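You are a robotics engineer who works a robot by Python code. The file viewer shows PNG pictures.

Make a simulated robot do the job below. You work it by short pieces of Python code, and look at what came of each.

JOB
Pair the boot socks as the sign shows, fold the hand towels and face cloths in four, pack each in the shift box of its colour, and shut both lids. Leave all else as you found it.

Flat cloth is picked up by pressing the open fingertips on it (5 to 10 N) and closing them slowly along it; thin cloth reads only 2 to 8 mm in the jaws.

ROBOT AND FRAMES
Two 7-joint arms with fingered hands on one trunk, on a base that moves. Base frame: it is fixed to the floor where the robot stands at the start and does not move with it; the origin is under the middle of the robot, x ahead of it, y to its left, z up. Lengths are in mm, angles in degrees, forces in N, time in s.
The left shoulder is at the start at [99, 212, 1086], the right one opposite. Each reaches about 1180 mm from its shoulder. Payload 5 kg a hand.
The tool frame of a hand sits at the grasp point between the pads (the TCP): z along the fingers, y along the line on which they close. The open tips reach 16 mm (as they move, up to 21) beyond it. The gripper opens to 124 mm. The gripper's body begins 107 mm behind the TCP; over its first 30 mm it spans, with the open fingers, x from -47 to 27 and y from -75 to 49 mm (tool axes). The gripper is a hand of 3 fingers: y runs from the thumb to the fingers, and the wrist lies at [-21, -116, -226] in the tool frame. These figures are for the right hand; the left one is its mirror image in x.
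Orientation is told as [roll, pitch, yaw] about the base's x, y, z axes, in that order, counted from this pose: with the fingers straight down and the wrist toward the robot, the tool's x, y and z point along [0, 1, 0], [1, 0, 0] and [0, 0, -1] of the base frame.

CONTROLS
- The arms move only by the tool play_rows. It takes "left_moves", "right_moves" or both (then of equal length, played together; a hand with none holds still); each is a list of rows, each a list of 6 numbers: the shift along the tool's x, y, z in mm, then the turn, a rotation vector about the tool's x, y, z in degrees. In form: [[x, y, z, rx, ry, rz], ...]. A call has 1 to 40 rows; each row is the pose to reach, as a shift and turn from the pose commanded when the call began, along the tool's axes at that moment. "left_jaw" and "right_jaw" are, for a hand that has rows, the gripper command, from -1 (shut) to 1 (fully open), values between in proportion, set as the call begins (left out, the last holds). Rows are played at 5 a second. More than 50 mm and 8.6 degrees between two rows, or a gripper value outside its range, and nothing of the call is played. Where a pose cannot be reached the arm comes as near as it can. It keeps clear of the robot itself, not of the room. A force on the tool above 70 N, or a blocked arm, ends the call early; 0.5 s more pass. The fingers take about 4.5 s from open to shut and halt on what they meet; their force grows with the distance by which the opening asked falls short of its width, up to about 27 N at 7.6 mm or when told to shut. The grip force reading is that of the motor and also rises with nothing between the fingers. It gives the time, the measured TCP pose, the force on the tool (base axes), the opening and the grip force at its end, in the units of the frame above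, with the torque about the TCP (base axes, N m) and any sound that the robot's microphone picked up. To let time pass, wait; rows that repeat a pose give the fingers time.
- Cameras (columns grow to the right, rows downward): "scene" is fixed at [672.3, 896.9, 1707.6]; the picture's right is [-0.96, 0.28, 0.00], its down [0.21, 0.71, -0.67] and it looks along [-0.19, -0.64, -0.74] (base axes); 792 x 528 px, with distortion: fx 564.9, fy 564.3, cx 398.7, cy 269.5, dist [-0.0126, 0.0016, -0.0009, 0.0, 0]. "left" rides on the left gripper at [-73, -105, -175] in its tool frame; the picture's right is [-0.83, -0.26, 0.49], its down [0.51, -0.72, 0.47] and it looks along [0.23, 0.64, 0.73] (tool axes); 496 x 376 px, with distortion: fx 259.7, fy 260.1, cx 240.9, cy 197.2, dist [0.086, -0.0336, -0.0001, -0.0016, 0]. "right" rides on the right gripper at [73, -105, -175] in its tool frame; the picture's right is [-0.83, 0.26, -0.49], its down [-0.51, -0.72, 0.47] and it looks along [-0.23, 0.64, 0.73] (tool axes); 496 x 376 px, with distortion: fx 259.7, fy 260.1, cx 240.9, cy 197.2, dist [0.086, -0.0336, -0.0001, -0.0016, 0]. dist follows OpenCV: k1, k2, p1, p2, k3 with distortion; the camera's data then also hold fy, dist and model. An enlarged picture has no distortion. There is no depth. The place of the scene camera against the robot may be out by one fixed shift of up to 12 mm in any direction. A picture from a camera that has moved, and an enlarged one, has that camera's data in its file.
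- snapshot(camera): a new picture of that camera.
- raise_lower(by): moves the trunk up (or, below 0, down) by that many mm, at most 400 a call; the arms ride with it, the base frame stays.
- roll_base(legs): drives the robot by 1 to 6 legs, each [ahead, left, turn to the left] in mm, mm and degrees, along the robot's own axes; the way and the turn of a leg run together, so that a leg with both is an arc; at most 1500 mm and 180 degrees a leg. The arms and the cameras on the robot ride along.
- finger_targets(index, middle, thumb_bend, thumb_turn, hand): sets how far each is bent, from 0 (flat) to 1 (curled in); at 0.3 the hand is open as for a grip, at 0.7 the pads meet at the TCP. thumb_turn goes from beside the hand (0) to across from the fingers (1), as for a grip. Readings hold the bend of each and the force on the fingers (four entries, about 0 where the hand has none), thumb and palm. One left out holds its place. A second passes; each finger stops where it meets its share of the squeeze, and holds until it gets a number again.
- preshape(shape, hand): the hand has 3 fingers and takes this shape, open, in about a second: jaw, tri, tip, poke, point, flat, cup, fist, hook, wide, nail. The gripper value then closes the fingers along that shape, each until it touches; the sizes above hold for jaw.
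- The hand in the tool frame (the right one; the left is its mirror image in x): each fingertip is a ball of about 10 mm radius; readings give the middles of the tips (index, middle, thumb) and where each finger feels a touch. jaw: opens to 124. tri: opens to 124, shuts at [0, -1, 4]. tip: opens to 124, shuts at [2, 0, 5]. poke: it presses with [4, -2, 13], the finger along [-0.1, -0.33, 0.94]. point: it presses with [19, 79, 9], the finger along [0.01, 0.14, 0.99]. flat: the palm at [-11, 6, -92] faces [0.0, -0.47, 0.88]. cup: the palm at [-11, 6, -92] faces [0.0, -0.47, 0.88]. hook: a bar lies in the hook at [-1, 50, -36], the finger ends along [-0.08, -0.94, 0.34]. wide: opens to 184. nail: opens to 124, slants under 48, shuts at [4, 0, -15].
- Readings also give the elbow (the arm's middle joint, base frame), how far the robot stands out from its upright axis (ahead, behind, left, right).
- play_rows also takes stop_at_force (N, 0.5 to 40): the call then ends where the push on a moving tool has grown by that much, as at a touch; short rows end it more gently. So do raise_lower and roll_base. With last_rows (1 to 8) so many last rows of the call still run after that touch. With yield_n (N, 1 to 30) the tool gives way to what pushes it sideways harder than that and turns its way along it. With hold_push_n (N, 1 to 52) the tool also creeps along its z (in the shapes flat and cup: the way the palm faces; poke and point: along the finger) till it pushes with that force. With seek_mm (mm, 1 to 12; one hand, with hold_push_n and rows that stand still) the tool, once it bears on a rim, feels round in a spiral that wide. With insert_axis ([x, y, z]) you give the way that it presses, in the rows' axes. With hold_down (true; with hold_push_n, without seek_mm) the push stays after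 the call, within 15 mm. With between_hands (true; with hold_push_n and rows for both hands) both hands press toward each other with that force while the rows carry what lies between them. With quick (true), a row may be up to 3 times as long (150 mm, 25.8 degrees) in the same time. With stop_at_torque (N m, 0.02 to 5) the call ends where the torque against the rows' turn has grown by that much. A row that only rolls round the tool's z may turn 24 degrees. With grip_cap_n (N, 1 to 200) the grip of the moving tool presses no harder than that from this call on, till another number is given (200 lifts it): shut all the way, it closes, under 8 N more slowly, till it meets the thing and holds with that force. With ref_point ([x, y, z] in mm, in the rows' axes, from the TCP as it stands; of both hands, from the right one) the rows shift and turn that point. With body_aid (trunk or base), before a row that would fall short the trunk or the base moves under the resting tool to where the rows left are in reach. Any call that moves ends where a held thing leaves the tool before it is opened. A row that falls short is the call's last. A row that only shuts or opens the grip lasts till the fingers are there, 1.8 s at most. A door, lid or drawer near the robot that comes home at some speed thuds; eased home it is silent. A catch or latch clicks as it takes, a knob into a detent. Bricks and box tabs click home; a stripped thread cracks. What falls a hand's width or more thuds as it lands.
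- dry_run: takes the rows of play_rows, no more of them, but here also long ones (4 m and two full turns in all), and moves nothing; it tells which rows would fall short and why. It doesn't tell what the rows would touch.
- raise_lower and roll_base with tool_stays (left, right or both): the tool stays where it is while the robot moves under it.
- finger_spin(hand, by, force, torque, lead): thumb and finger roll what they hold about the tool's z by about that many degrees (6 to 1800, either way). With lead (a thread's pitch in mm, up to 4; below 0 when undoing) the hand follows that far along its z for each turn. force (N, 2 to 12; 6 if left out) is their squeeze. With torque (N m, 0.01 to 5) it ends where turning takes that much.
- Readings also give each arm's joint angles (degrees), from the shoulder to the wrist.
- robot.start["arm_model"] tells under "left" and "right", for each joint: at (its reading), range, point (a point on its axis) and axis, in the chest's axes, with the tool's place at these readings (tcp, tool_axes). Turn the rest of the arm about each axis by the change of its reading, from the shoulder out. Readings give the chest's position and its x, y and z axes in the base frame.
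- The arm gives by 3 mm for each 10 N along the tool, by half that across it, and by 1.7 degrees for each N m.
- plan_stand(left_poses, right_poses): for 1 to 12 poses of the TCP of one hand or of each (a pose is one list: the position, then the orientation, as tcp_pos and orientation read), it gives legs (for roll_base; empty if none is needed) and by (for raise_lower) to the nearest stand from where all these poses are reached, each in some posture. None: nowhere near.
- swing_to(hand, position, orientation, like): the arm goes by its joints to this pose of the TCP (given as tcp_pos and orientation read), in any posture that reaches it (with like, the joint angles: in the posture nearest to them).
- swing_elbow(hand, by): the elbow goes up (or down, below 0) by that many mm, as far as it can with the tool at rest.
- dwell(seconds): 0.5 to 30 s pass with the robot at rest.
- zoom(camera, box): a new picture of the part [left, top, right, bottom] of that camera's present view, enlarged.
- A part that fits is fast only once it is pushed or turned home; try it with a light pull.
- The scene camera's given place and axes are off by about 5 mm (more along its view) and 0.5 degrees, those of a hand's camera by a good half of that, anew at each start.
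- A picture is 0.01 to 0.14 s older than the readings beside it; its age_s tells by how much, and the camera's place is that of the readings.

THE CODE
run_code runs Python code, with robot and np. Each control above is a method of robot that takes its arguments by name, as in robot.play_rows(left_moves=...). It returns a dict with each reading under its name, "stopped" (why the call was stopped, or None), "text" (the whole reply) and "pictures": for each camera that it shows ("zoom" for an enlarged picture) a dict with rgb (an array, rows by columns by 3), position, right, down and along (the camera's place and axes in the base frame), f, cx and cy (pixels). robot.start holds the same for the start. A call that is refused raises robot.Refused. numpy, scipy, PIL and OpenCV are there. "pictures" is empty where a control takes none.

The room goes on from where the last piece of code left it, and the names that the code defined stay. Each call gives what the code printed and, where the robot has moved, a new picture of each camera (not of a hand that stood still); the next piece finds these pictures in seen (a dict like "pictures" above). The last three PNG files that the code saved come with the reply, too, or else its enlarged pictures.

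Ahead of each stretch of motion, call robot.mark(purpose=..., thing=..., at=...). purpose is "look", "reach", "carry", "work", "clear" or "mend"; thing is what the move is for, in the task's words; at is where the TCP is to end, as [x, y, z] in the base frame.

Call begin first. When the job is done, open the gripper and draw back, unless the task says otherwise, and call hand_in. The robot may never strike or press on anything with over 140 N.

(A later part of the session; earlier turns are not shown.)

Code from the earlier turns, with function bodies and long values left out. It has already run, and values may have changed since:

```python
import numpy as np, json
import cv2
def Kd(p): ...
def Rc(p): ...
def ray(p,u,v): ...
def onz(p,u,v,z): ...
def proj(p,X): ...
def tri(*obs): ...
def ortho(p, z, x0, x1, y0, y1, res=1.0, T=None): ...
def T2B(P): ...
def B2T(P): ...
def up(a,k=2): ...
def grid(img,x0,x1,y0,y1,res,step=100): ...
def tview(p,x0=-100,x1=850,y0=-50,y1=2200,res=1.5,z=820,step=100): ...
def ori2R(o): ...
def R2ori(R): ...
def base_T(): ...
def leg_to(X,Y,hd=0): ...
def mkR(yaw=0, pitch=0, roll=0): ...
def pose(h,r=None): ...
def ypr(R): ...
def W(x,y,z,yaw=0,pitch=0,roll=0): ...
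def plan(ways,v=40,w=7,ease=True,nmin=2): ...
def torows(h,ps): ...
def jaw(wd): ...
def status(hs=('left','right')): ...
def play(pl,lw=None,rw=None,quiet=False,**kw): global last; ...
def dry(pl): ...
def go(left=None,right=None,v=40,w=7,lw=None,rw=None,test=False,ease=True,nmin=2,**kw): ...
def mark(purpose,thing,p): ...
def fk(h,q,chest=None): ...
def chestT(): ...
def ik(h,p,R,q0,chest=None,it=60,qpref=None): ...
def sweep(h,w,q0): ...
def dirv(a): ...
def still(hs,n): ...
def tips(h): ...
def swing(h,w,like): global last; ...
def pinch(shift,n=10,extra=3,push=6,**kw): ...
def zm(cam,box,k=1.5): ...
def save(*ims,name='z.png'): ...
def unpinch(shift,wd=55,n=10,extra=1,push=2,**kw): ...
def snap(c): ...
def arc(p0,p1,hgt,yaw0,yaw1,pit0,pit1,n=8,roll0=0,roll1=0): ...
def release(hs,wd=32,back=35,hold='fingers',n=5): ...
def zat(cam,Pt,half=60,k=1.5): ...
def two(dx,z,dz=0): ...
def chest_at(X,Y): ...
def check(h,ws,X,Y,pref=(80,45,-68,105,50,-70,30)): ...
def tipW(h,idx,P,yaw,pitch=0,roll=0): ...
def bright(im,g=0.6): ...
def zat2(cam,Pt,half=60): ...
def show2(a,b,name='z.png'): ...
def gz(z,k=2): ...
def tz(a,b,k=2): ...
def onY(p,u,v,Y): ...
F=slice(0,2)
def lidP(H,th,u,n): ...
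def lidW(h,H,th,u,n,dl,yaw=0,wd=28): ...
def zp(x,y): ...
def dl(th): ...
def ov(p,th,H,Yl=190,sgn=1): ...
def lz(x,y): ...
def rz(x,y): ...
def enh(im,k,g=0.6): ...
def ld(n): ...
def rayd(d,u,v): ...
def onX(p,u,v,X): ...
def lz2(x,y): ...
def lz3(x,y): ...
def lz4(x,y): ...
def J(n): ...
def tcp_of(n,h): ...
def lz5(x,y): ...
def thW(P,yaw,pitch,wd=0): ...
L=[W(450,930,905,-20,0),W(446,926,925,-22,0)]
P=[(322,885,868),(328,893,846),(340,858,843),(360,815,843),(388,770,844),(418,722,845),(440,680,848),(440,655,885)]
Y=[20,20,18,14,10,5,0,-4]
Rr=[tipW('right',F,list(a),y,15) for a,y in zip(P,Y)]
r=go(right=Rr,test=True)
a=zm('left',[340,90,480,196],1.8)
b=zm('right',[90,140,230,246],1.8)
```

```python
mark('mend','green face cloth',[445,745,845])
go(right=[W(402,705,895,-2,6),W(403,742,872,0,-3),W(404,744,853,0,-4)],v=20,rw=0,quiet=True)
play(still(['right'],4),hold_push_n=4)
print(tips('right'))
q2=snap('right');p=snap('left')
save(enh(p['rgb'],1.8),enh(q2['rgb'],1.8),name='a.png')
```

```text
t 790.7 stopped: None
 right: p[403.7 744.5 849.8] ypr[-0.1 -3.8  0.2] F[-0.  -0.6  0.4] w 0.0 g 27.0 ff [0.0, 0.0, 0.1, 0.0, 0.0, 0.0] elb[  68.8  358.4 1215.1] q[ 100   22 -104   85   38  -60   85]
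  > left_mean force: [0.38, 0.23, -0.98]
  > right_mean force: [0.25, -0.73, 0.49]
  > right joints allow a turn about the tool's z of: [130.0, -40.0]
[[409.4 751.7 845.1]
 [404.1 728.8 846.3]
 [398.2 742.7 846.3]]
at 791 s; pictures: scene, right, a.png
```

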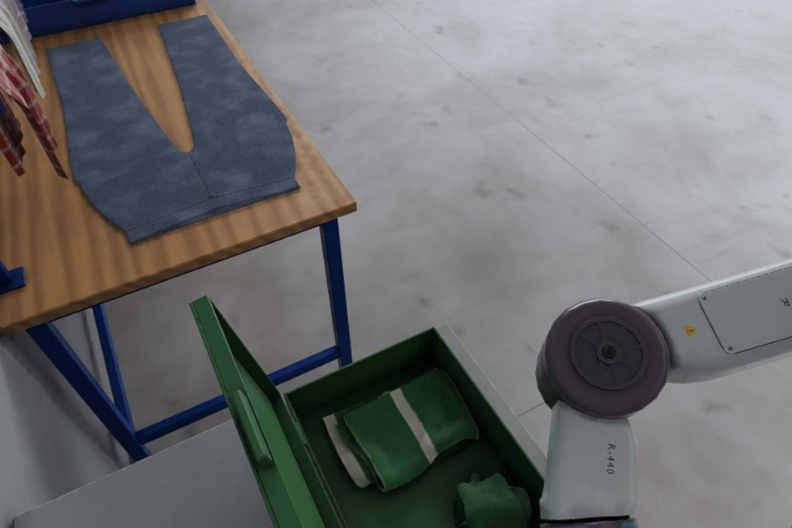

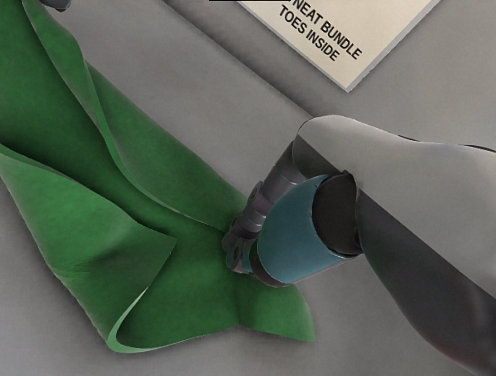

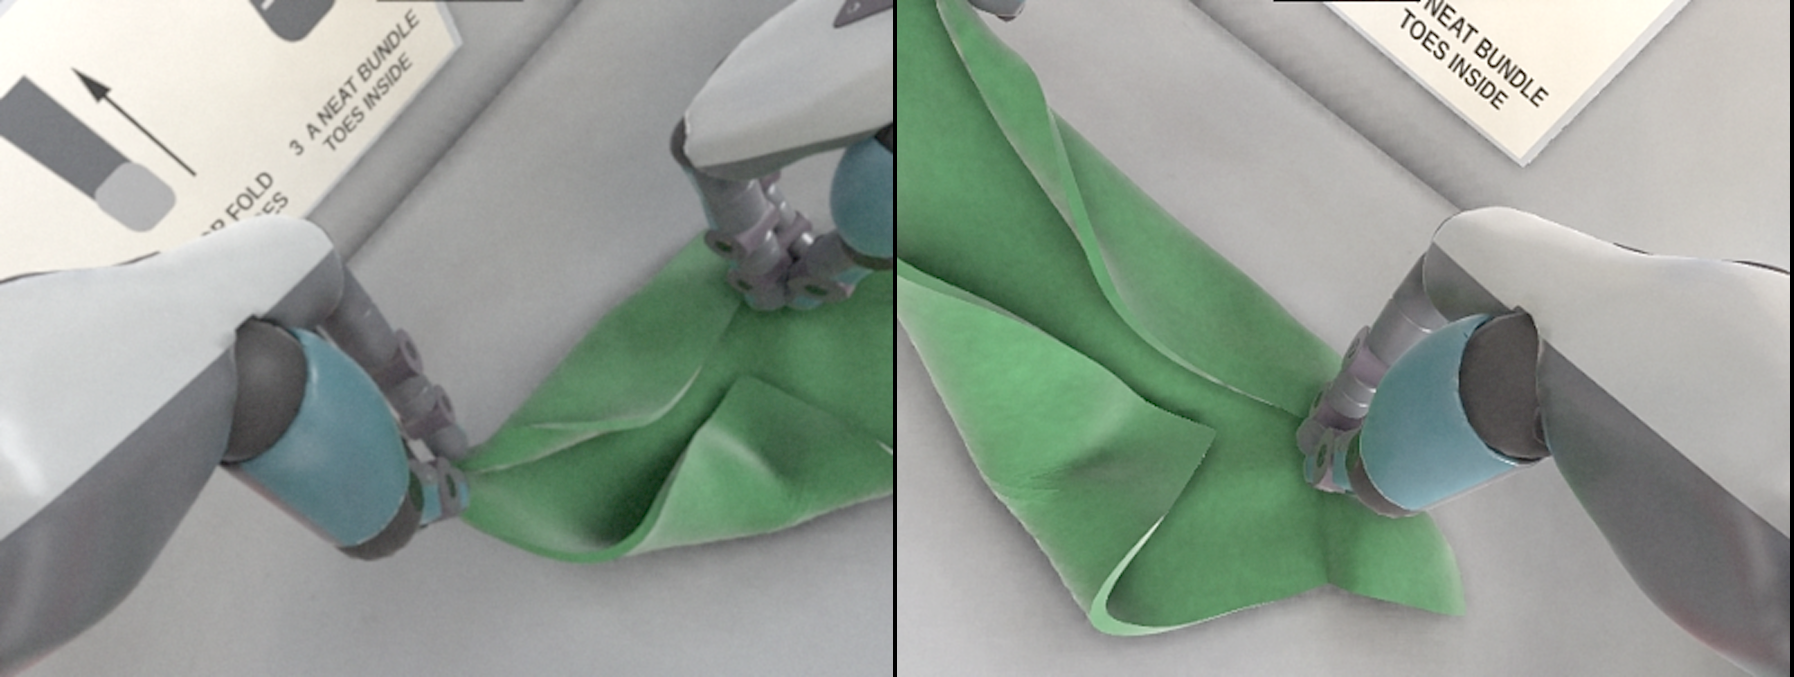

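```python
play(still(['right'],3),hold_push_n=4,quiet=True)
unpinch({'right':48},wd=86,n=16,extra=1,push=4)
print(tips('right'))
q2=snap('right');p=snap('left')
save(enh(p['rgb'],1.8),enh(q2['rgb'],1.8),name='a.png')
save(tview(q2,250,600,600,1000,0.5,z=826,step=50),tview(p,250,600,600,1000,0.5,z=824,step=50),name='b.png')
```

```text
t 795.5 stopped: None
 right: p[453.1 744.9 841. ] ypr[-0.1 -4.1  0.2] F[ 0.6 -0.2  2.8] w 85.5 g 9.0 ff [0.0, 0.0, 0.0, 0.1, 0.1, 0.0] elb[  74.9  385.8 1204.2] q[  98   19 -103   75   40  -55   79]
  > right joints allow a turn about the tool's z of: [100.0, -40.0]
[[507.2 752.2 839.6]
 [505.5 728.5 839.3]
 [404.  744.6 833.9]]
at 796 s; pictures: scene, right, a.png, b.png
```

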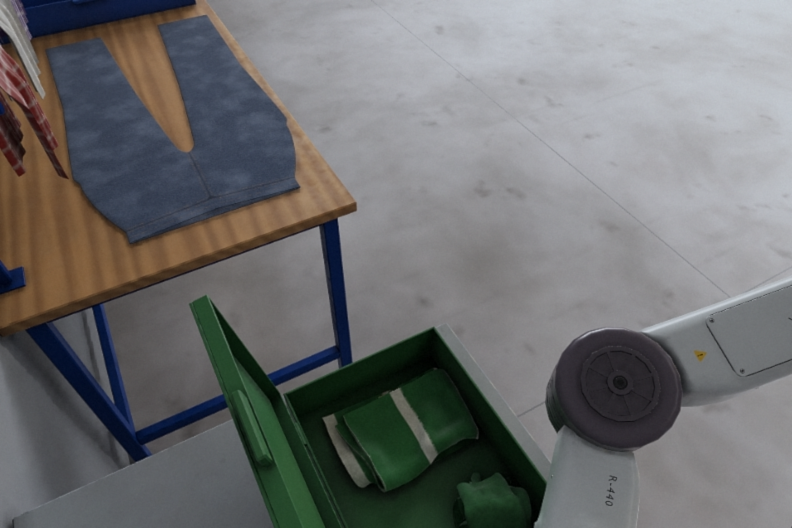

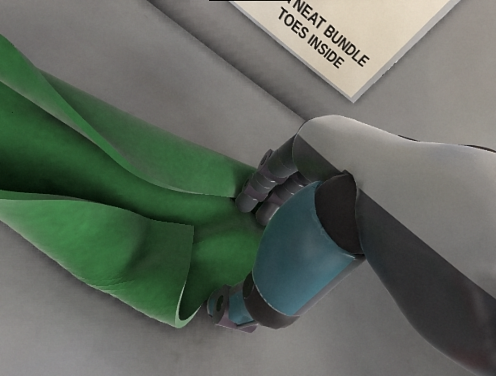

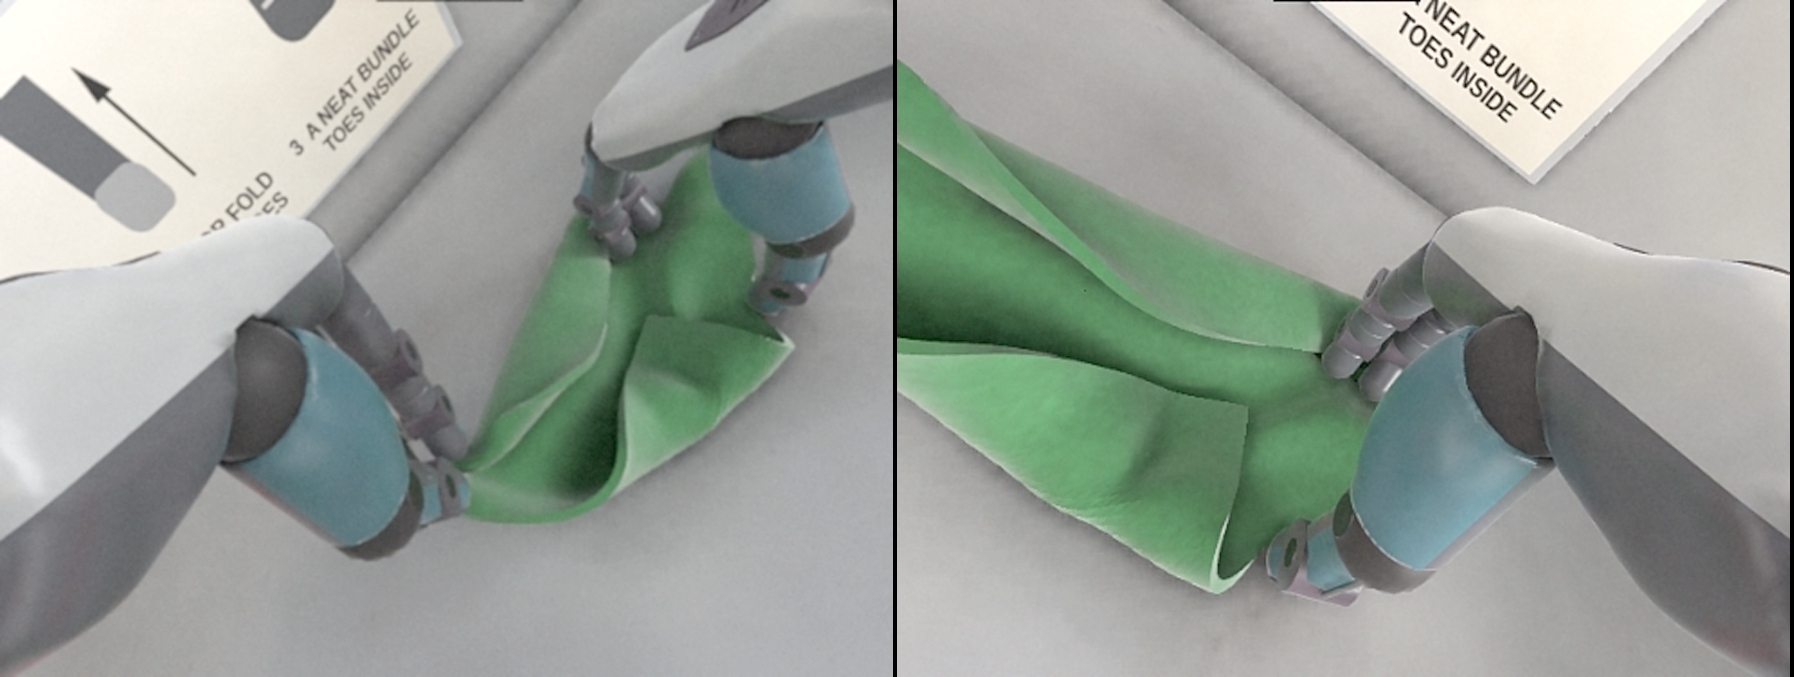

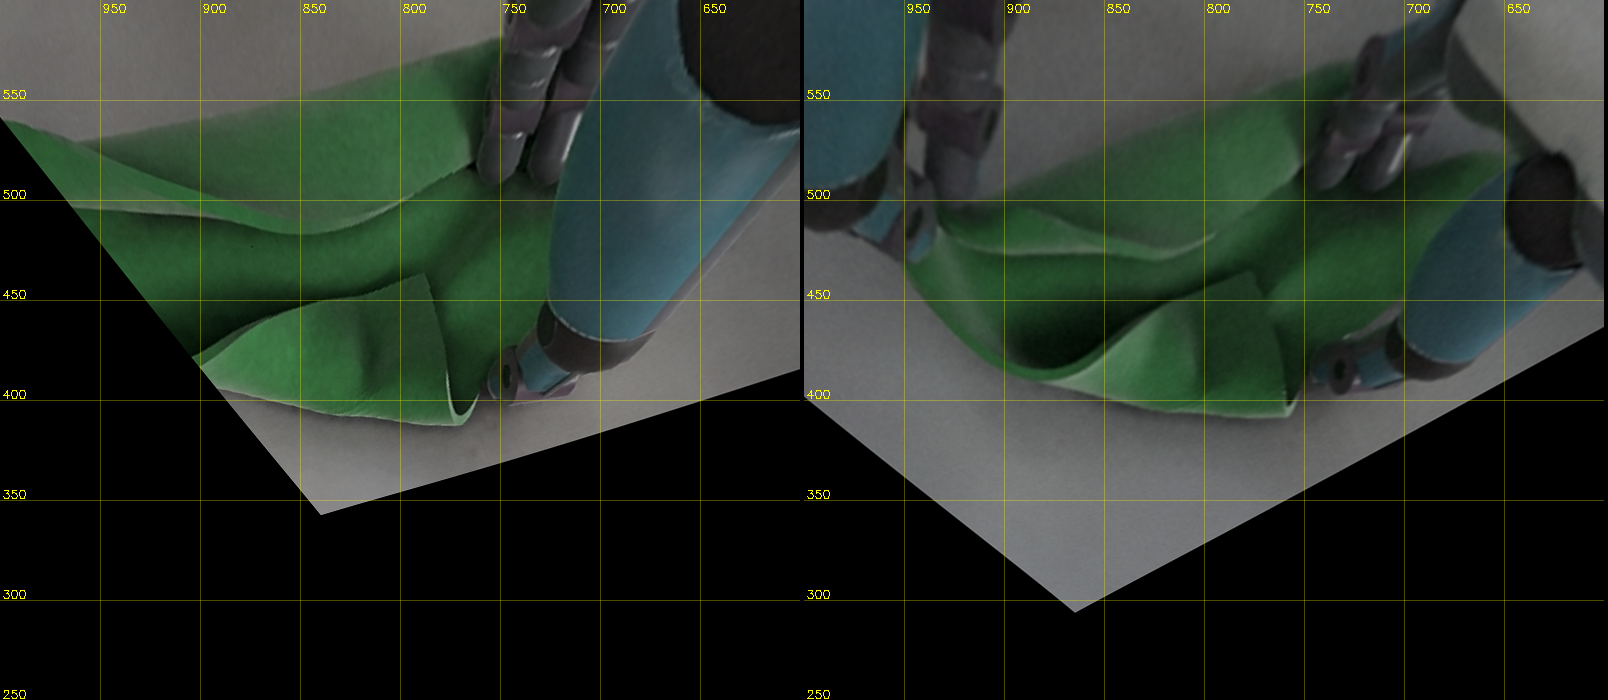

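```python
L=[W(440,915,960,-15,2),W(420,890,1060,8,9),W(395,870,1150,30,16),W(380,860,1195,42,20)]
Rr=[W(435,725,890,0,0),W(380,660,945,0,4),W(320,625,975,0,8),W(290,610,985,0,10)]
r=go(left=L,right=Rr,test=True); print(r['text'][:400])
print(mkR(0,0,30))
```

```text
dry 12 rows: every row is in reach
left fingertips at the last pose, as now bent (base frame): [[595.0, 1209.0, 1191.0], [572.0, 1221.0, 1193.0], [577.0, 1199.0, 1198.0]]
right fingertips at the last pose, as now bent (base frame): [[598.0, 969.0, 971.0], [602.0, 946.0, 971.0], [512.0, 942.0, 988.0]]
every row is in reach
left fingertips at the last pose, as now bent (base frame): [[595.0, 1209.0, 1191.0], [572.0, 1221.0, 1193.0], [577.0, 1199.0, 1198.0]]
right fingertips at the last pose, as now bent (base frame): [[598.0, 969.0, 971.0], [602.0, 946.0, 971.0], [512.0, 942.0, 988.0]]
[[ 0.   1.   0. ]
 [ 0.9  0.   0.5]
 [ 0.5  0.  -0.9]]
at 796 s; pictures: scene
```

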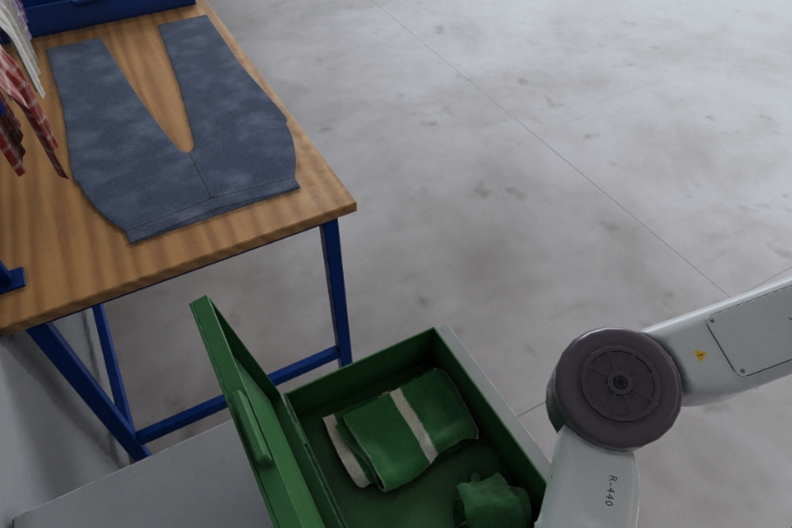

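```python
Rr=[W(440,730,885,0,0),W(390,670,940,0,2,8),W(330,635,975,0,4,20),W(300,625,985,0,5,30)]
r=go(left=L,right=Rr,test=True); print(r['text'][:40])
if 'every row' in r['text']:
    mark('mend','green face cloth',[380,860,1195])
    go(left=L,right=Rr,v=25,rw=60)
    q2=snap('right');p=snap('left')
    save(enh(p['rgb'],1.8),enh(q2['rgb'],1.8),name='a.png')
```

```text
dry 12 rows: every row is in reach
left fingertips at the last pose, as now bent (base frame): [[595.0, 1209.0, 1191.0], [572.0, 1221.0, 1193.0], [577.0, 1199.0, 1198.0]]
right fingertips at the last pose, as now bent (base frame): [[606.0, 988.0, 979.0], [608.0, 967.0, 968.0], [518.0, 961.0, 984.0]]
every row is in reach
left fingertips at
t 797.4 stopped: stopped in row 3 (right hand): the held thing left the tool; the commanded pose is now the measured one
 left: p[439.4 914.  966. ] ypr[-13.2   2.6   0. ] F[ 0.4  0.2 -1. ] w 0.0 g 27.0 ff [0.1, 0.1, 0.1, 0.1, 0.1, 0.0] elb[ -13.6 1223.8 1201.9] q[ 93  42 -77  85  59 -60  33]
 right: p[438.2 727.1 888.3] ypr[-0.1  0.2  0.5] F[ 0.1 -0.6 -0.4] w 58.1 g 0.0 ff [0.0, 0.0, 0.1, 0.1, 0.1, 0.0] elb[  72.9  357.6 1235.1] q[ 102   23 -101   80   48  -59   74]
  > left joints allow a turn about the tool's z of: [110.0, -150.0]
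  > right joints allow a turn about the tool's z of: [110.0, -120.0]
  > stopped in row 3 (right hand): the held thing left the tool; the commanded pose is now the measured one
at 797 s; pictures: scene, right, left, a.png
```

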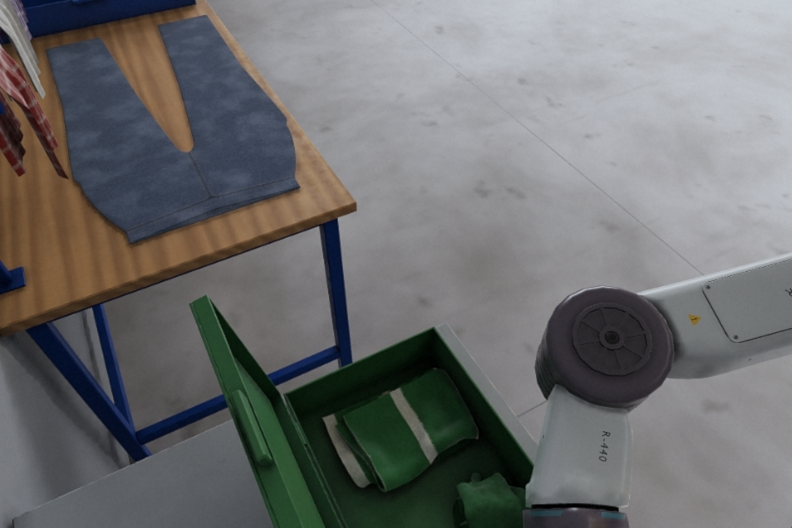

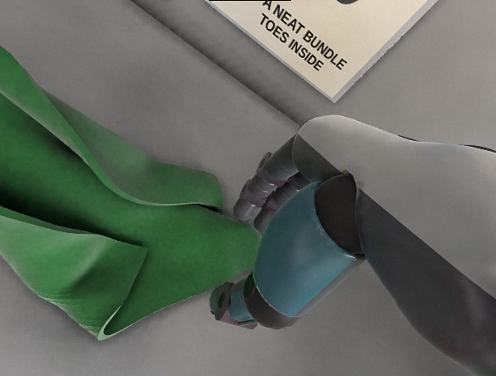

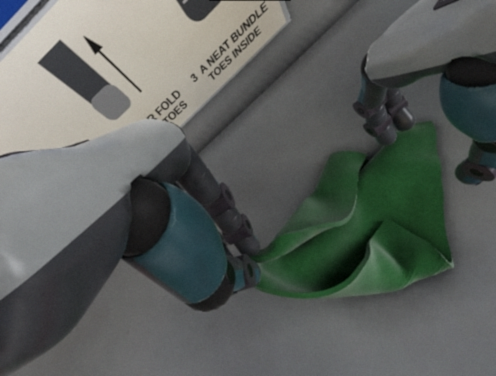

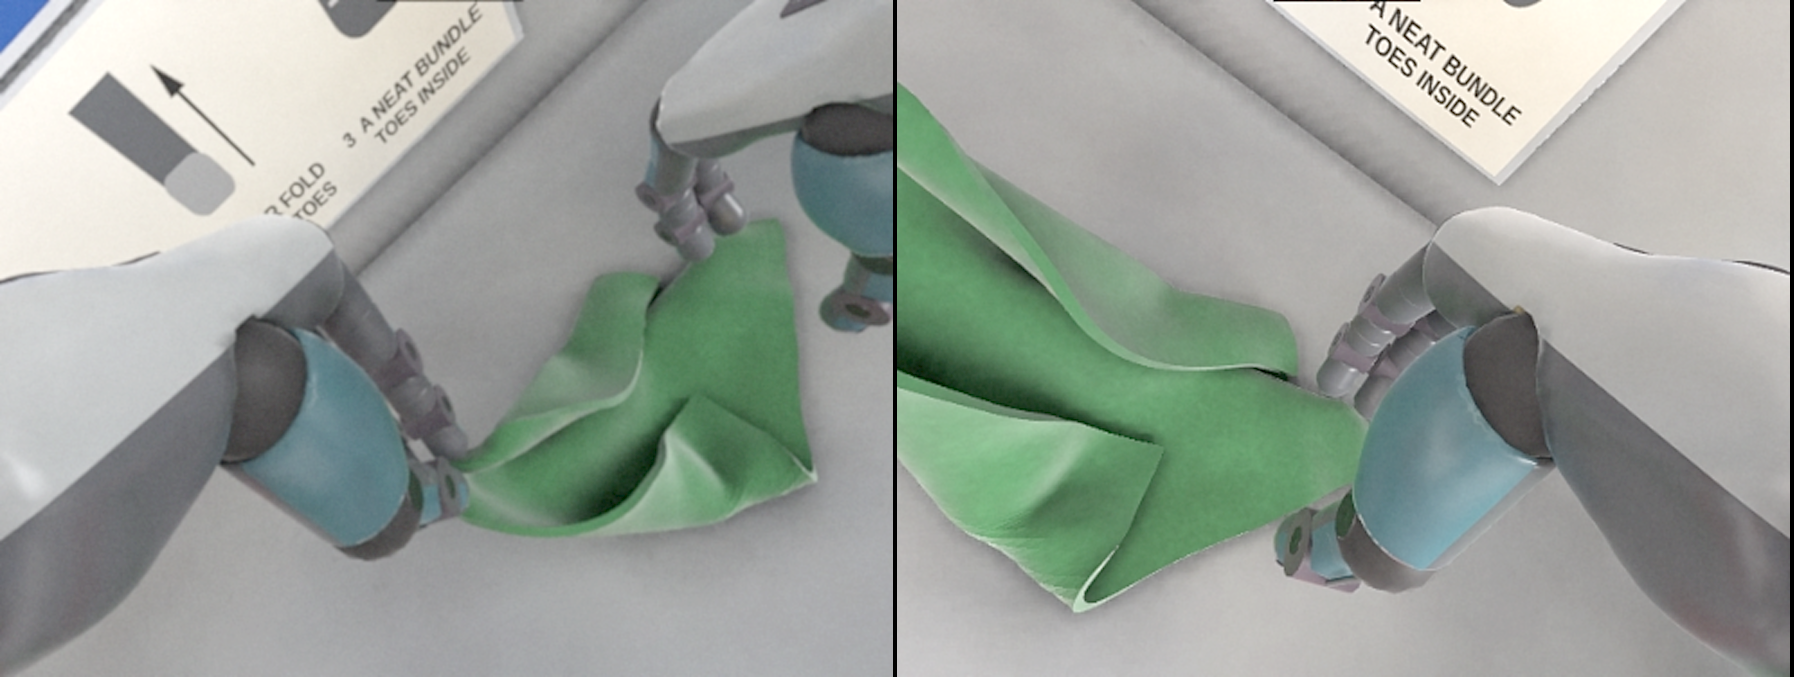

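```python
go(left=L[1:],right=Rr[1:],v=25)
q2=snap('right');p=snap('left')
save(enh(p['rgb'],1.8),enh(q2['rgb'],1.8),name='a.png')
```

```text
t 800.3 stopped: None
 left: p[ 380.1  858.9 1195.2] ypr[41.9 19.9 -0.1] F[ 0.2  0.6 -1. ] w 0.0 g 27.6 ff [0.0, 0.0, 0.1, 0.0, 0.0, 0.0] elb[  41.8 1159.1 1330.9] q[ 113   32  -76   83   72 -105   88]
 right: p[299.8 624.6 985.3] ypr[ 0.1  4.9 30.1] F[-0.7 -0.2 -0.5] w 58.1 g 0.0 ff [0.0, 0.0, 0.0, 0.0, 0.1, 0.0] elb[ -67.1  145.8 1248. ] q[100  54 -93 109  60 -43  78]
  > left joints allow a turn about the tool's z of: [160.0, -80.0]
  > right joints allow a turn about the tool's z of: [130.0, -20.0]
at 801 s; pictures: scene, right, left, a.png
```

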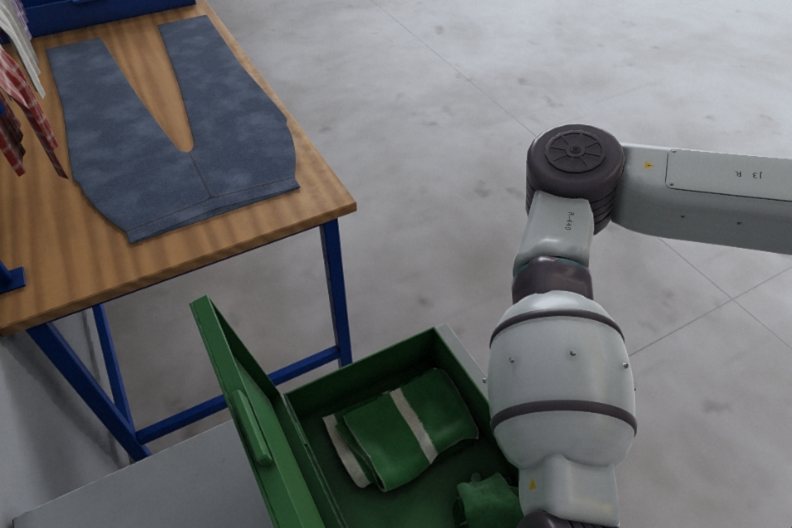

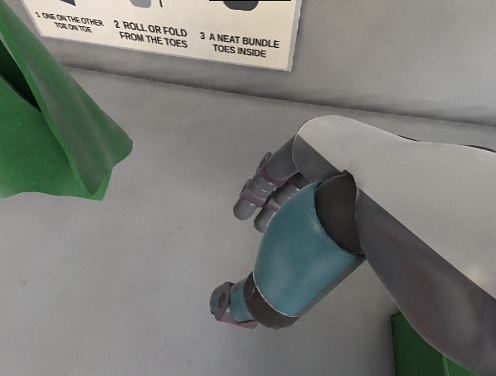

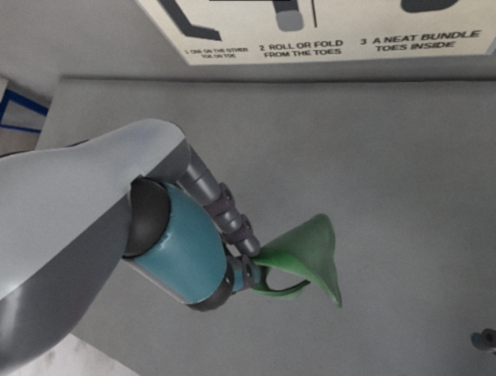

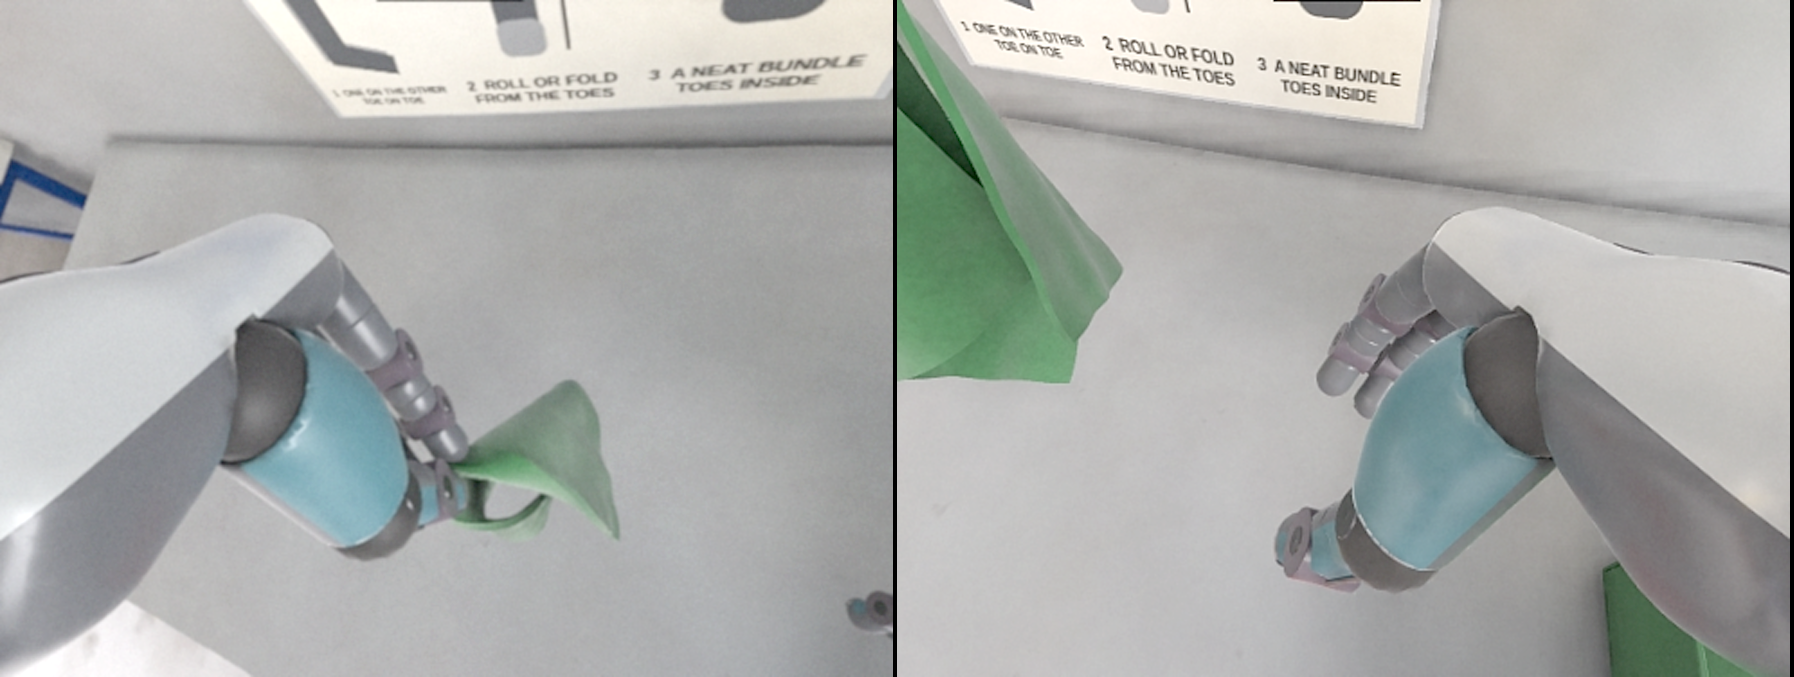

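```python
za=robot.zoom(camera='left',box=[230,190,395,315])['pictures']['zoom']; zb=robot.zoom(camera='right',box=[0,90,165,215])['pictures']['zoom']
save(enh(za['rgb'],1.8,0.8),enh(zb['rgb'],1.8,0.8),name='a.png')
```

```text
at 804 s; pictures: a.png
```

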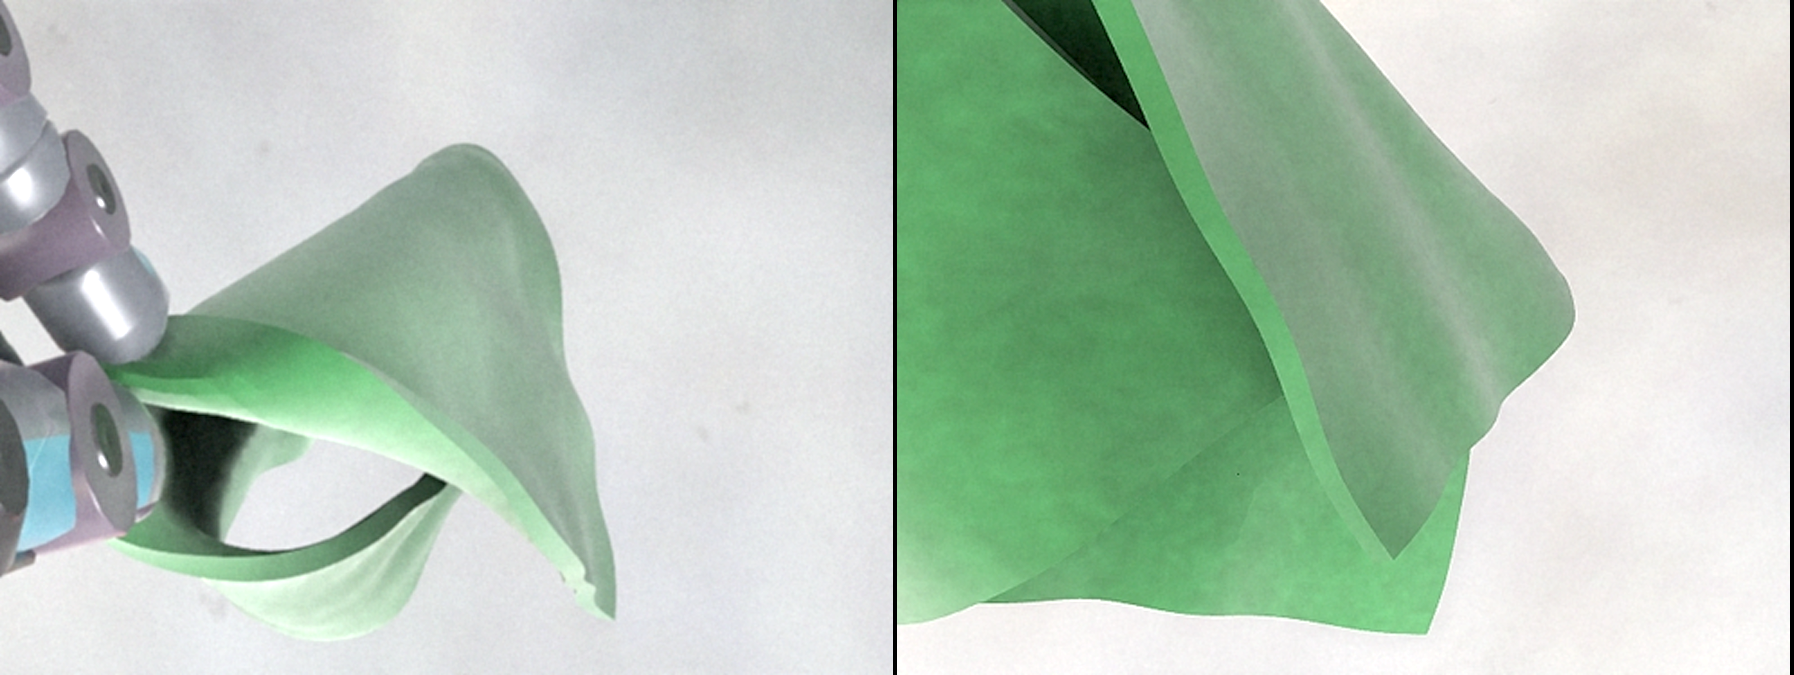

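```python
def triT(*o):
    X,e=tri(*o); return B2T(X).round(1),e
print('c1',triT((za,614/1.8,618/1.8),(zb,497/1.8,558/1.8)))
print('bulge',triT((za,480/1.8,150/1.8),(zb,675/1.8,300/1.8)))
p=snap('left');q2=snap('right')
print(proj(p,T2B(tips('right')[2]))*1.8, tips('right'))
za2=robot.zoom(camera='left',box=[230,190,395,315])['pictures']['zoom']; zb2=robot.zoom(camera='right',box=[0,90,165,215])['pictures']['zoom']
zc=robot.zoom(camera='left',box=[436,310,496,356])['pictures']['zoom']
im=enh(zc['rgb'],1.0,0.8); u=proj(zc,T2B(tips('right')[2]))[0]; cv2.circle(im,(int(u[0]),int(u[1])),4,(255,0,0),-1)
save(enh(za2['rgb'],1.4,0.8),enh(zb2['rgb'],1.4,0.8),im,name='a.png')
```

```text
c1 (array([327.3, 776. , 980.4]), [4.8, 4.8])
bulge (array([448.7, 838.8, 918.4]), [0.4, 0.4])
[[853.7 762.6]] [[339.3 633.7 982. ]
 [338.8 612.6 969.6]
 [258.4 626.4 985.2]]
at 808 s; pictures: a.png
```

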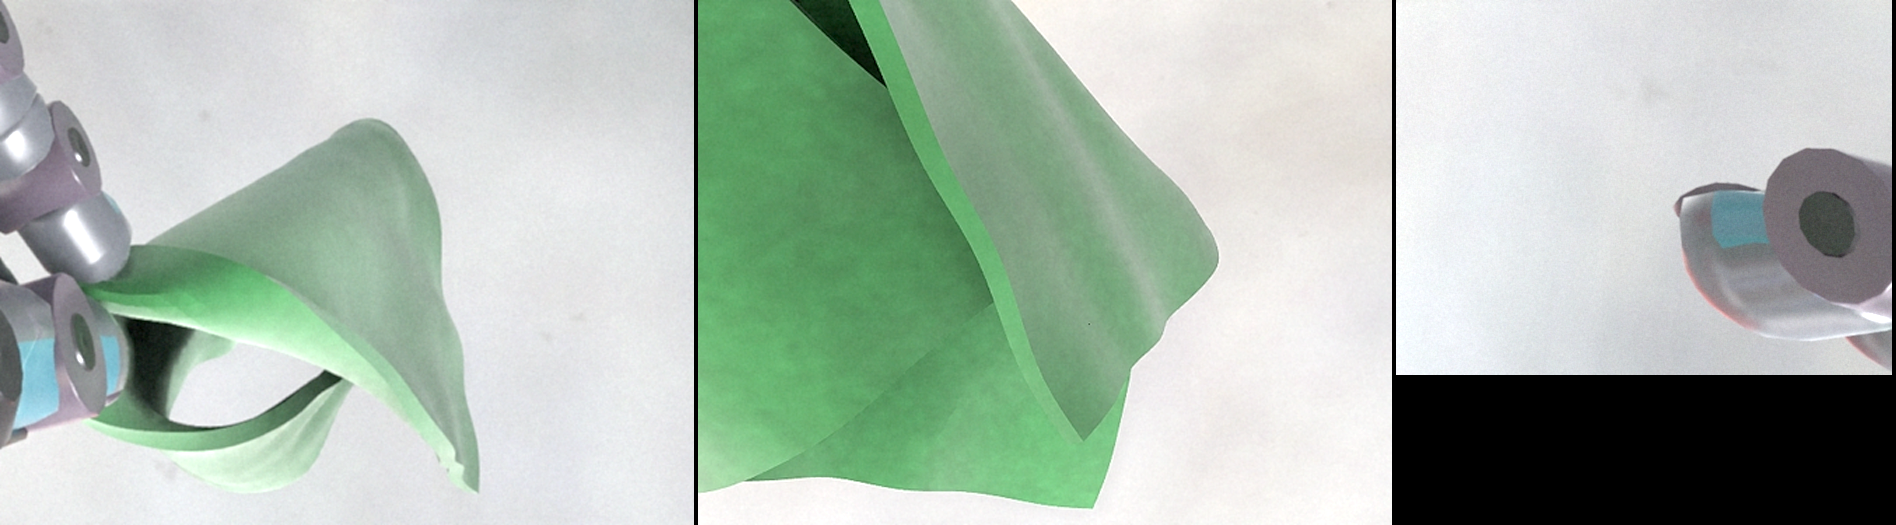

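```python
c1=np.array([327.3,776,980.4])
Rg=mkR(-55,0,52); print(Rg.round(2))
pg=c1+20*Rg[:,0]+20*Rg[:,2]
pre=pg-70*Rg[:,2]
Rr=[W(280,690,1010,-28,2,42),(pre,Rg)]
r=go(right=Rr+[(pg,Rg)],test=True); print(pre,pg,r['text'][:300])
if 'every row' in r['text']:
    mark('mend','green face cloth',pg)
    go(right=Rr,v=35,w=7)
    q3=snap('right');p=snap('left')
    zb3=robot.zoom(camera='right',box=[130,130,340,290])['pictures']['zoom']
    save(enh(p['rgb'],1.4),enh(q3['rgb'],1.4),enh(zb3['rgb'],1.4),name='a.png')
```

```text
[[ 0.5  0.6  0.7]
 [ 0.3 -0.8  0.5]
 [ 0.8 -0.  -0.6]]
dry 12 rows: every row is in reach
right fingertips at the last pose, as now bent (base frame): [[609.0, 1121.0, 987.0], [599.0, 1110.0, 968.0], [545.0, 1172.0, 981.0]]
[ 305.1  760.5 1026.9] [350.3 792.1 983.8] every row is in reach
right fingertips at the last pose, as now bent (base frame): [[609.0, 1121.0, 987.0], [599.0, 1110.0, 968.0], [545.0, 1172.0, 981.0]]
t 811.2 stopped: None
 right: p[ 305.1  760.7 1026.5] ypr[-55.   -0.1  51.7] F[-0.7 -0.7 -0.9] w 58.4 g 0.1 ff [0.0, 0.0, 0.0, 0.1, 0.0, 0.0] elb[  18.2  309.3 1121.9] q[ 85  29 -82 117   7 -97 152]
  > right joints allow a turn about the tool's z of: [50.0, -140.0]
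at 812 s; pictures: scene, right
```

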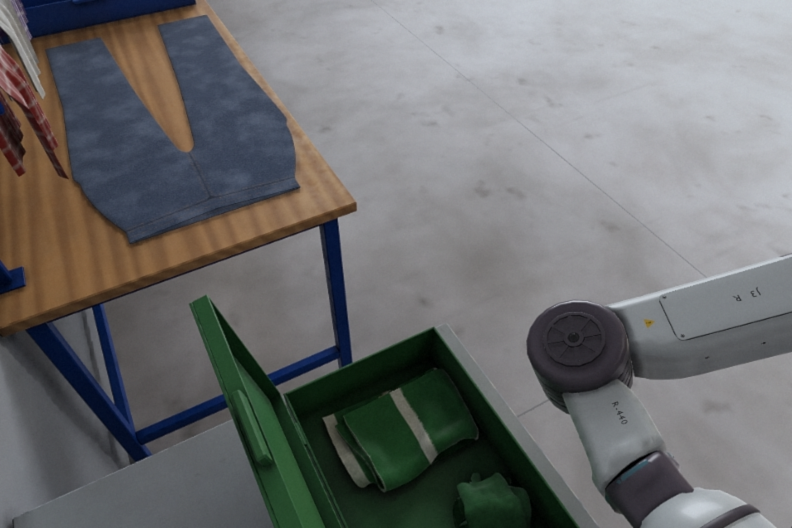

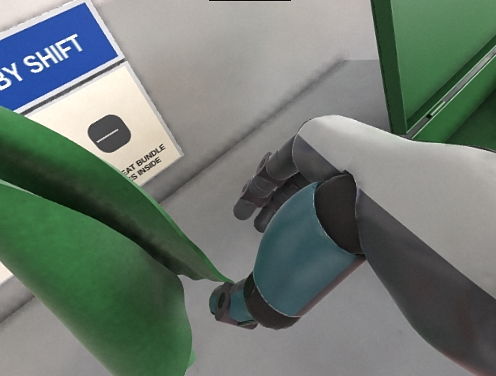

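```python
q3=snap('right');p=snap('left')
zb3=robot.zoom(camera='right',box=[130,170,300,299])['pictures']['zoom']
za3=robot.zoom(camera='left',box=[250,220,430,356])['pictures']['zoom']
im=enh(zb3['rgb'],1.8,0.8); u=proj(zb3,T2B(c1))[0]*1.8; cv2.circle(im,(int(u[0]),int(u[1])),5,(255,0,0),-1)
im2=enh(za3['rgb'],1.8,0.8)
for t in list(tips('right'))+[c1]:
    u=proj(za3,T2B(t))[0]*1.8; cv2.circle(im2,(int(u[0]),int(u[1])),5,(255,0,0),-1)
save(im2,im,name='d.png'); print(tips('right'))
```

```text
[[ 334.7  733.  1030. ]
 [ 322.6  723.9 1010.7]
 [ 284.1  796.3 1023.8]]
at 812 s; pictures: d.png
```

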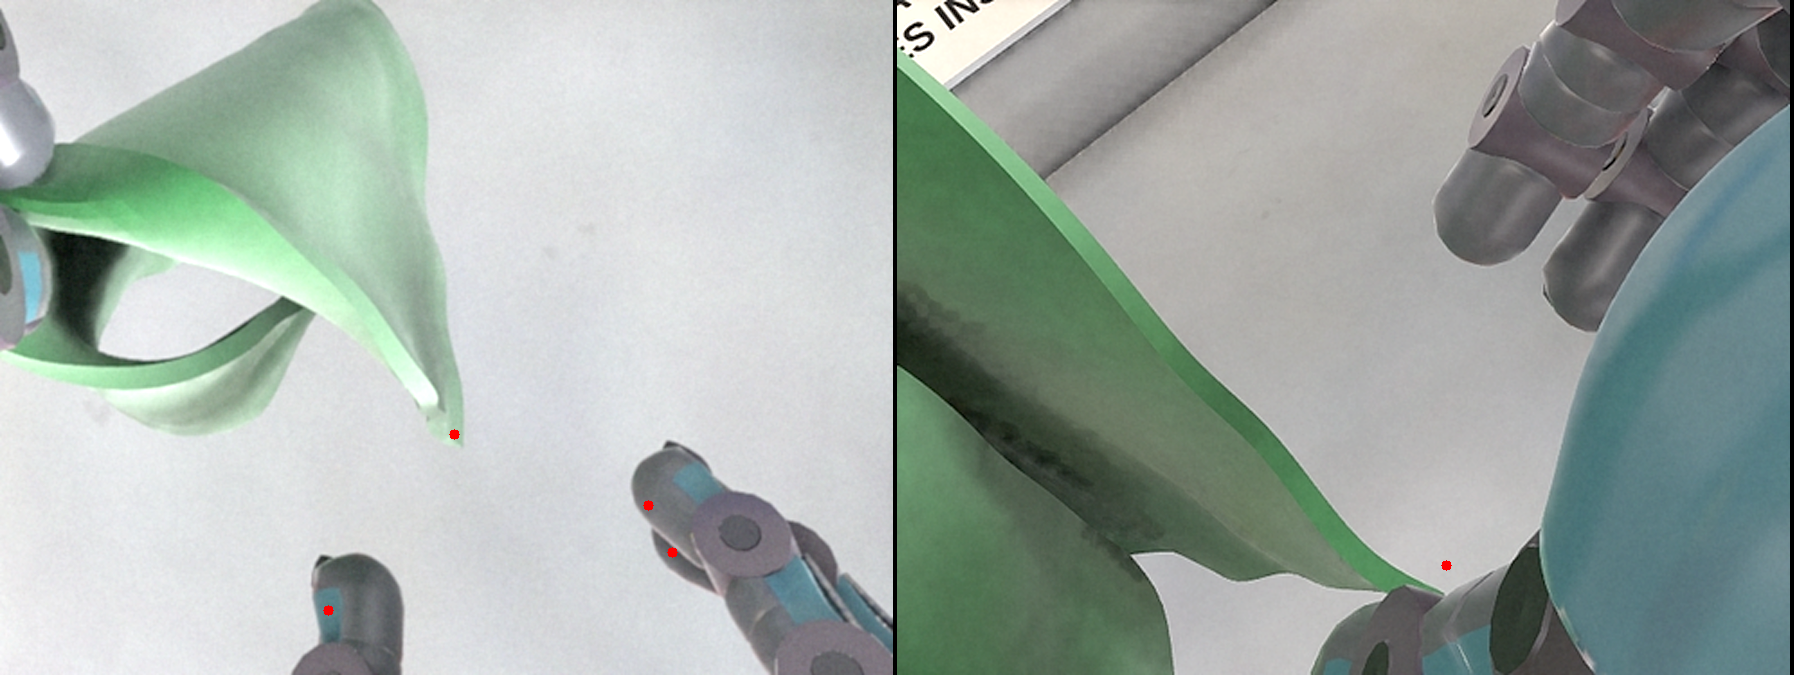

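```python
print(triT((za3,439/1.8,463/1.8),(zb,497/1.8,558/1.8)))
print(triT((zb3,578/1.8,605/1.8),(zb,497/1.8,558/1.8)))
c1b=triT((za3,439/1.8,463/1.8),(zb,497/1.8,558/1.8),(zb3,578/1.8,605/1.8)); print(c1b)
c1b=c1b[0]
pr,Rc_=pose('right'); print('c1 in tool',(c1b-pr)@Rc_)
# edge point 30 mm up the c1-c4 edge / along the bottom edge
print(triT((za3,(425-24)/1.8,(385+18)/1.8),(zb,430/1.8,470/1.8)))
print(triT((za3,(455-24)/1.8,(360+18)/1.8),(zb,570/1.8,450/1.8)))
```

```text
(array([320.7, 777.3, 984.3]), [1.6, 1.6])
(array([320.3, 777.4, 980.7]), [3.1, 3.1])
(array([319.6, 777.6, 981.4]), [1.0, 3.4, 2.9])
c1 in tool [-22.   -5.6  44.9]
(array([332.2, 791.3, 992.3]), [1.0, 1.0])
(array([344.4, 781.3, 984.5]), [4.9, 4.9])
at 812 s; pictures: none, as the robot has not moved
```

```python
pg=pr+Rc_@np.array([0,-3,68.])
mark('mend','green face cloth',pg)
go(right=[(pg,Rg)],v=18,rw=42,quiet=True)
play(still(['right'],9),rw=0)
q3=snap('right');p=snap('left')
save(enh(zm('left',[230,190,430,342],1),1.8),enh(q3['rgb'],1.8),name='e.png')
```

```text
t 817.1 stopped: None
 right: p[347.9 793.6 984.5] ypr[-54.9   0.2  52.2] F[-0.8 -0.3 -0.1] w 0.0 g 27.5 ff [0.0, 0.0, 0.0, 0.0, 0.0, 0.0] elb[  27.2  346.5 1107.2] q[ 84  24 -84 107   5 -91 154]
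  > left_mean force: [0.0, 0.59, -1.12]
  > right_mean force: [-0.6, -0.55, -0.59]
  > right joints allow a turn about the tool's z of: [80.0, -200.0]
at 818 s; pictures: scene, right, e.png
```

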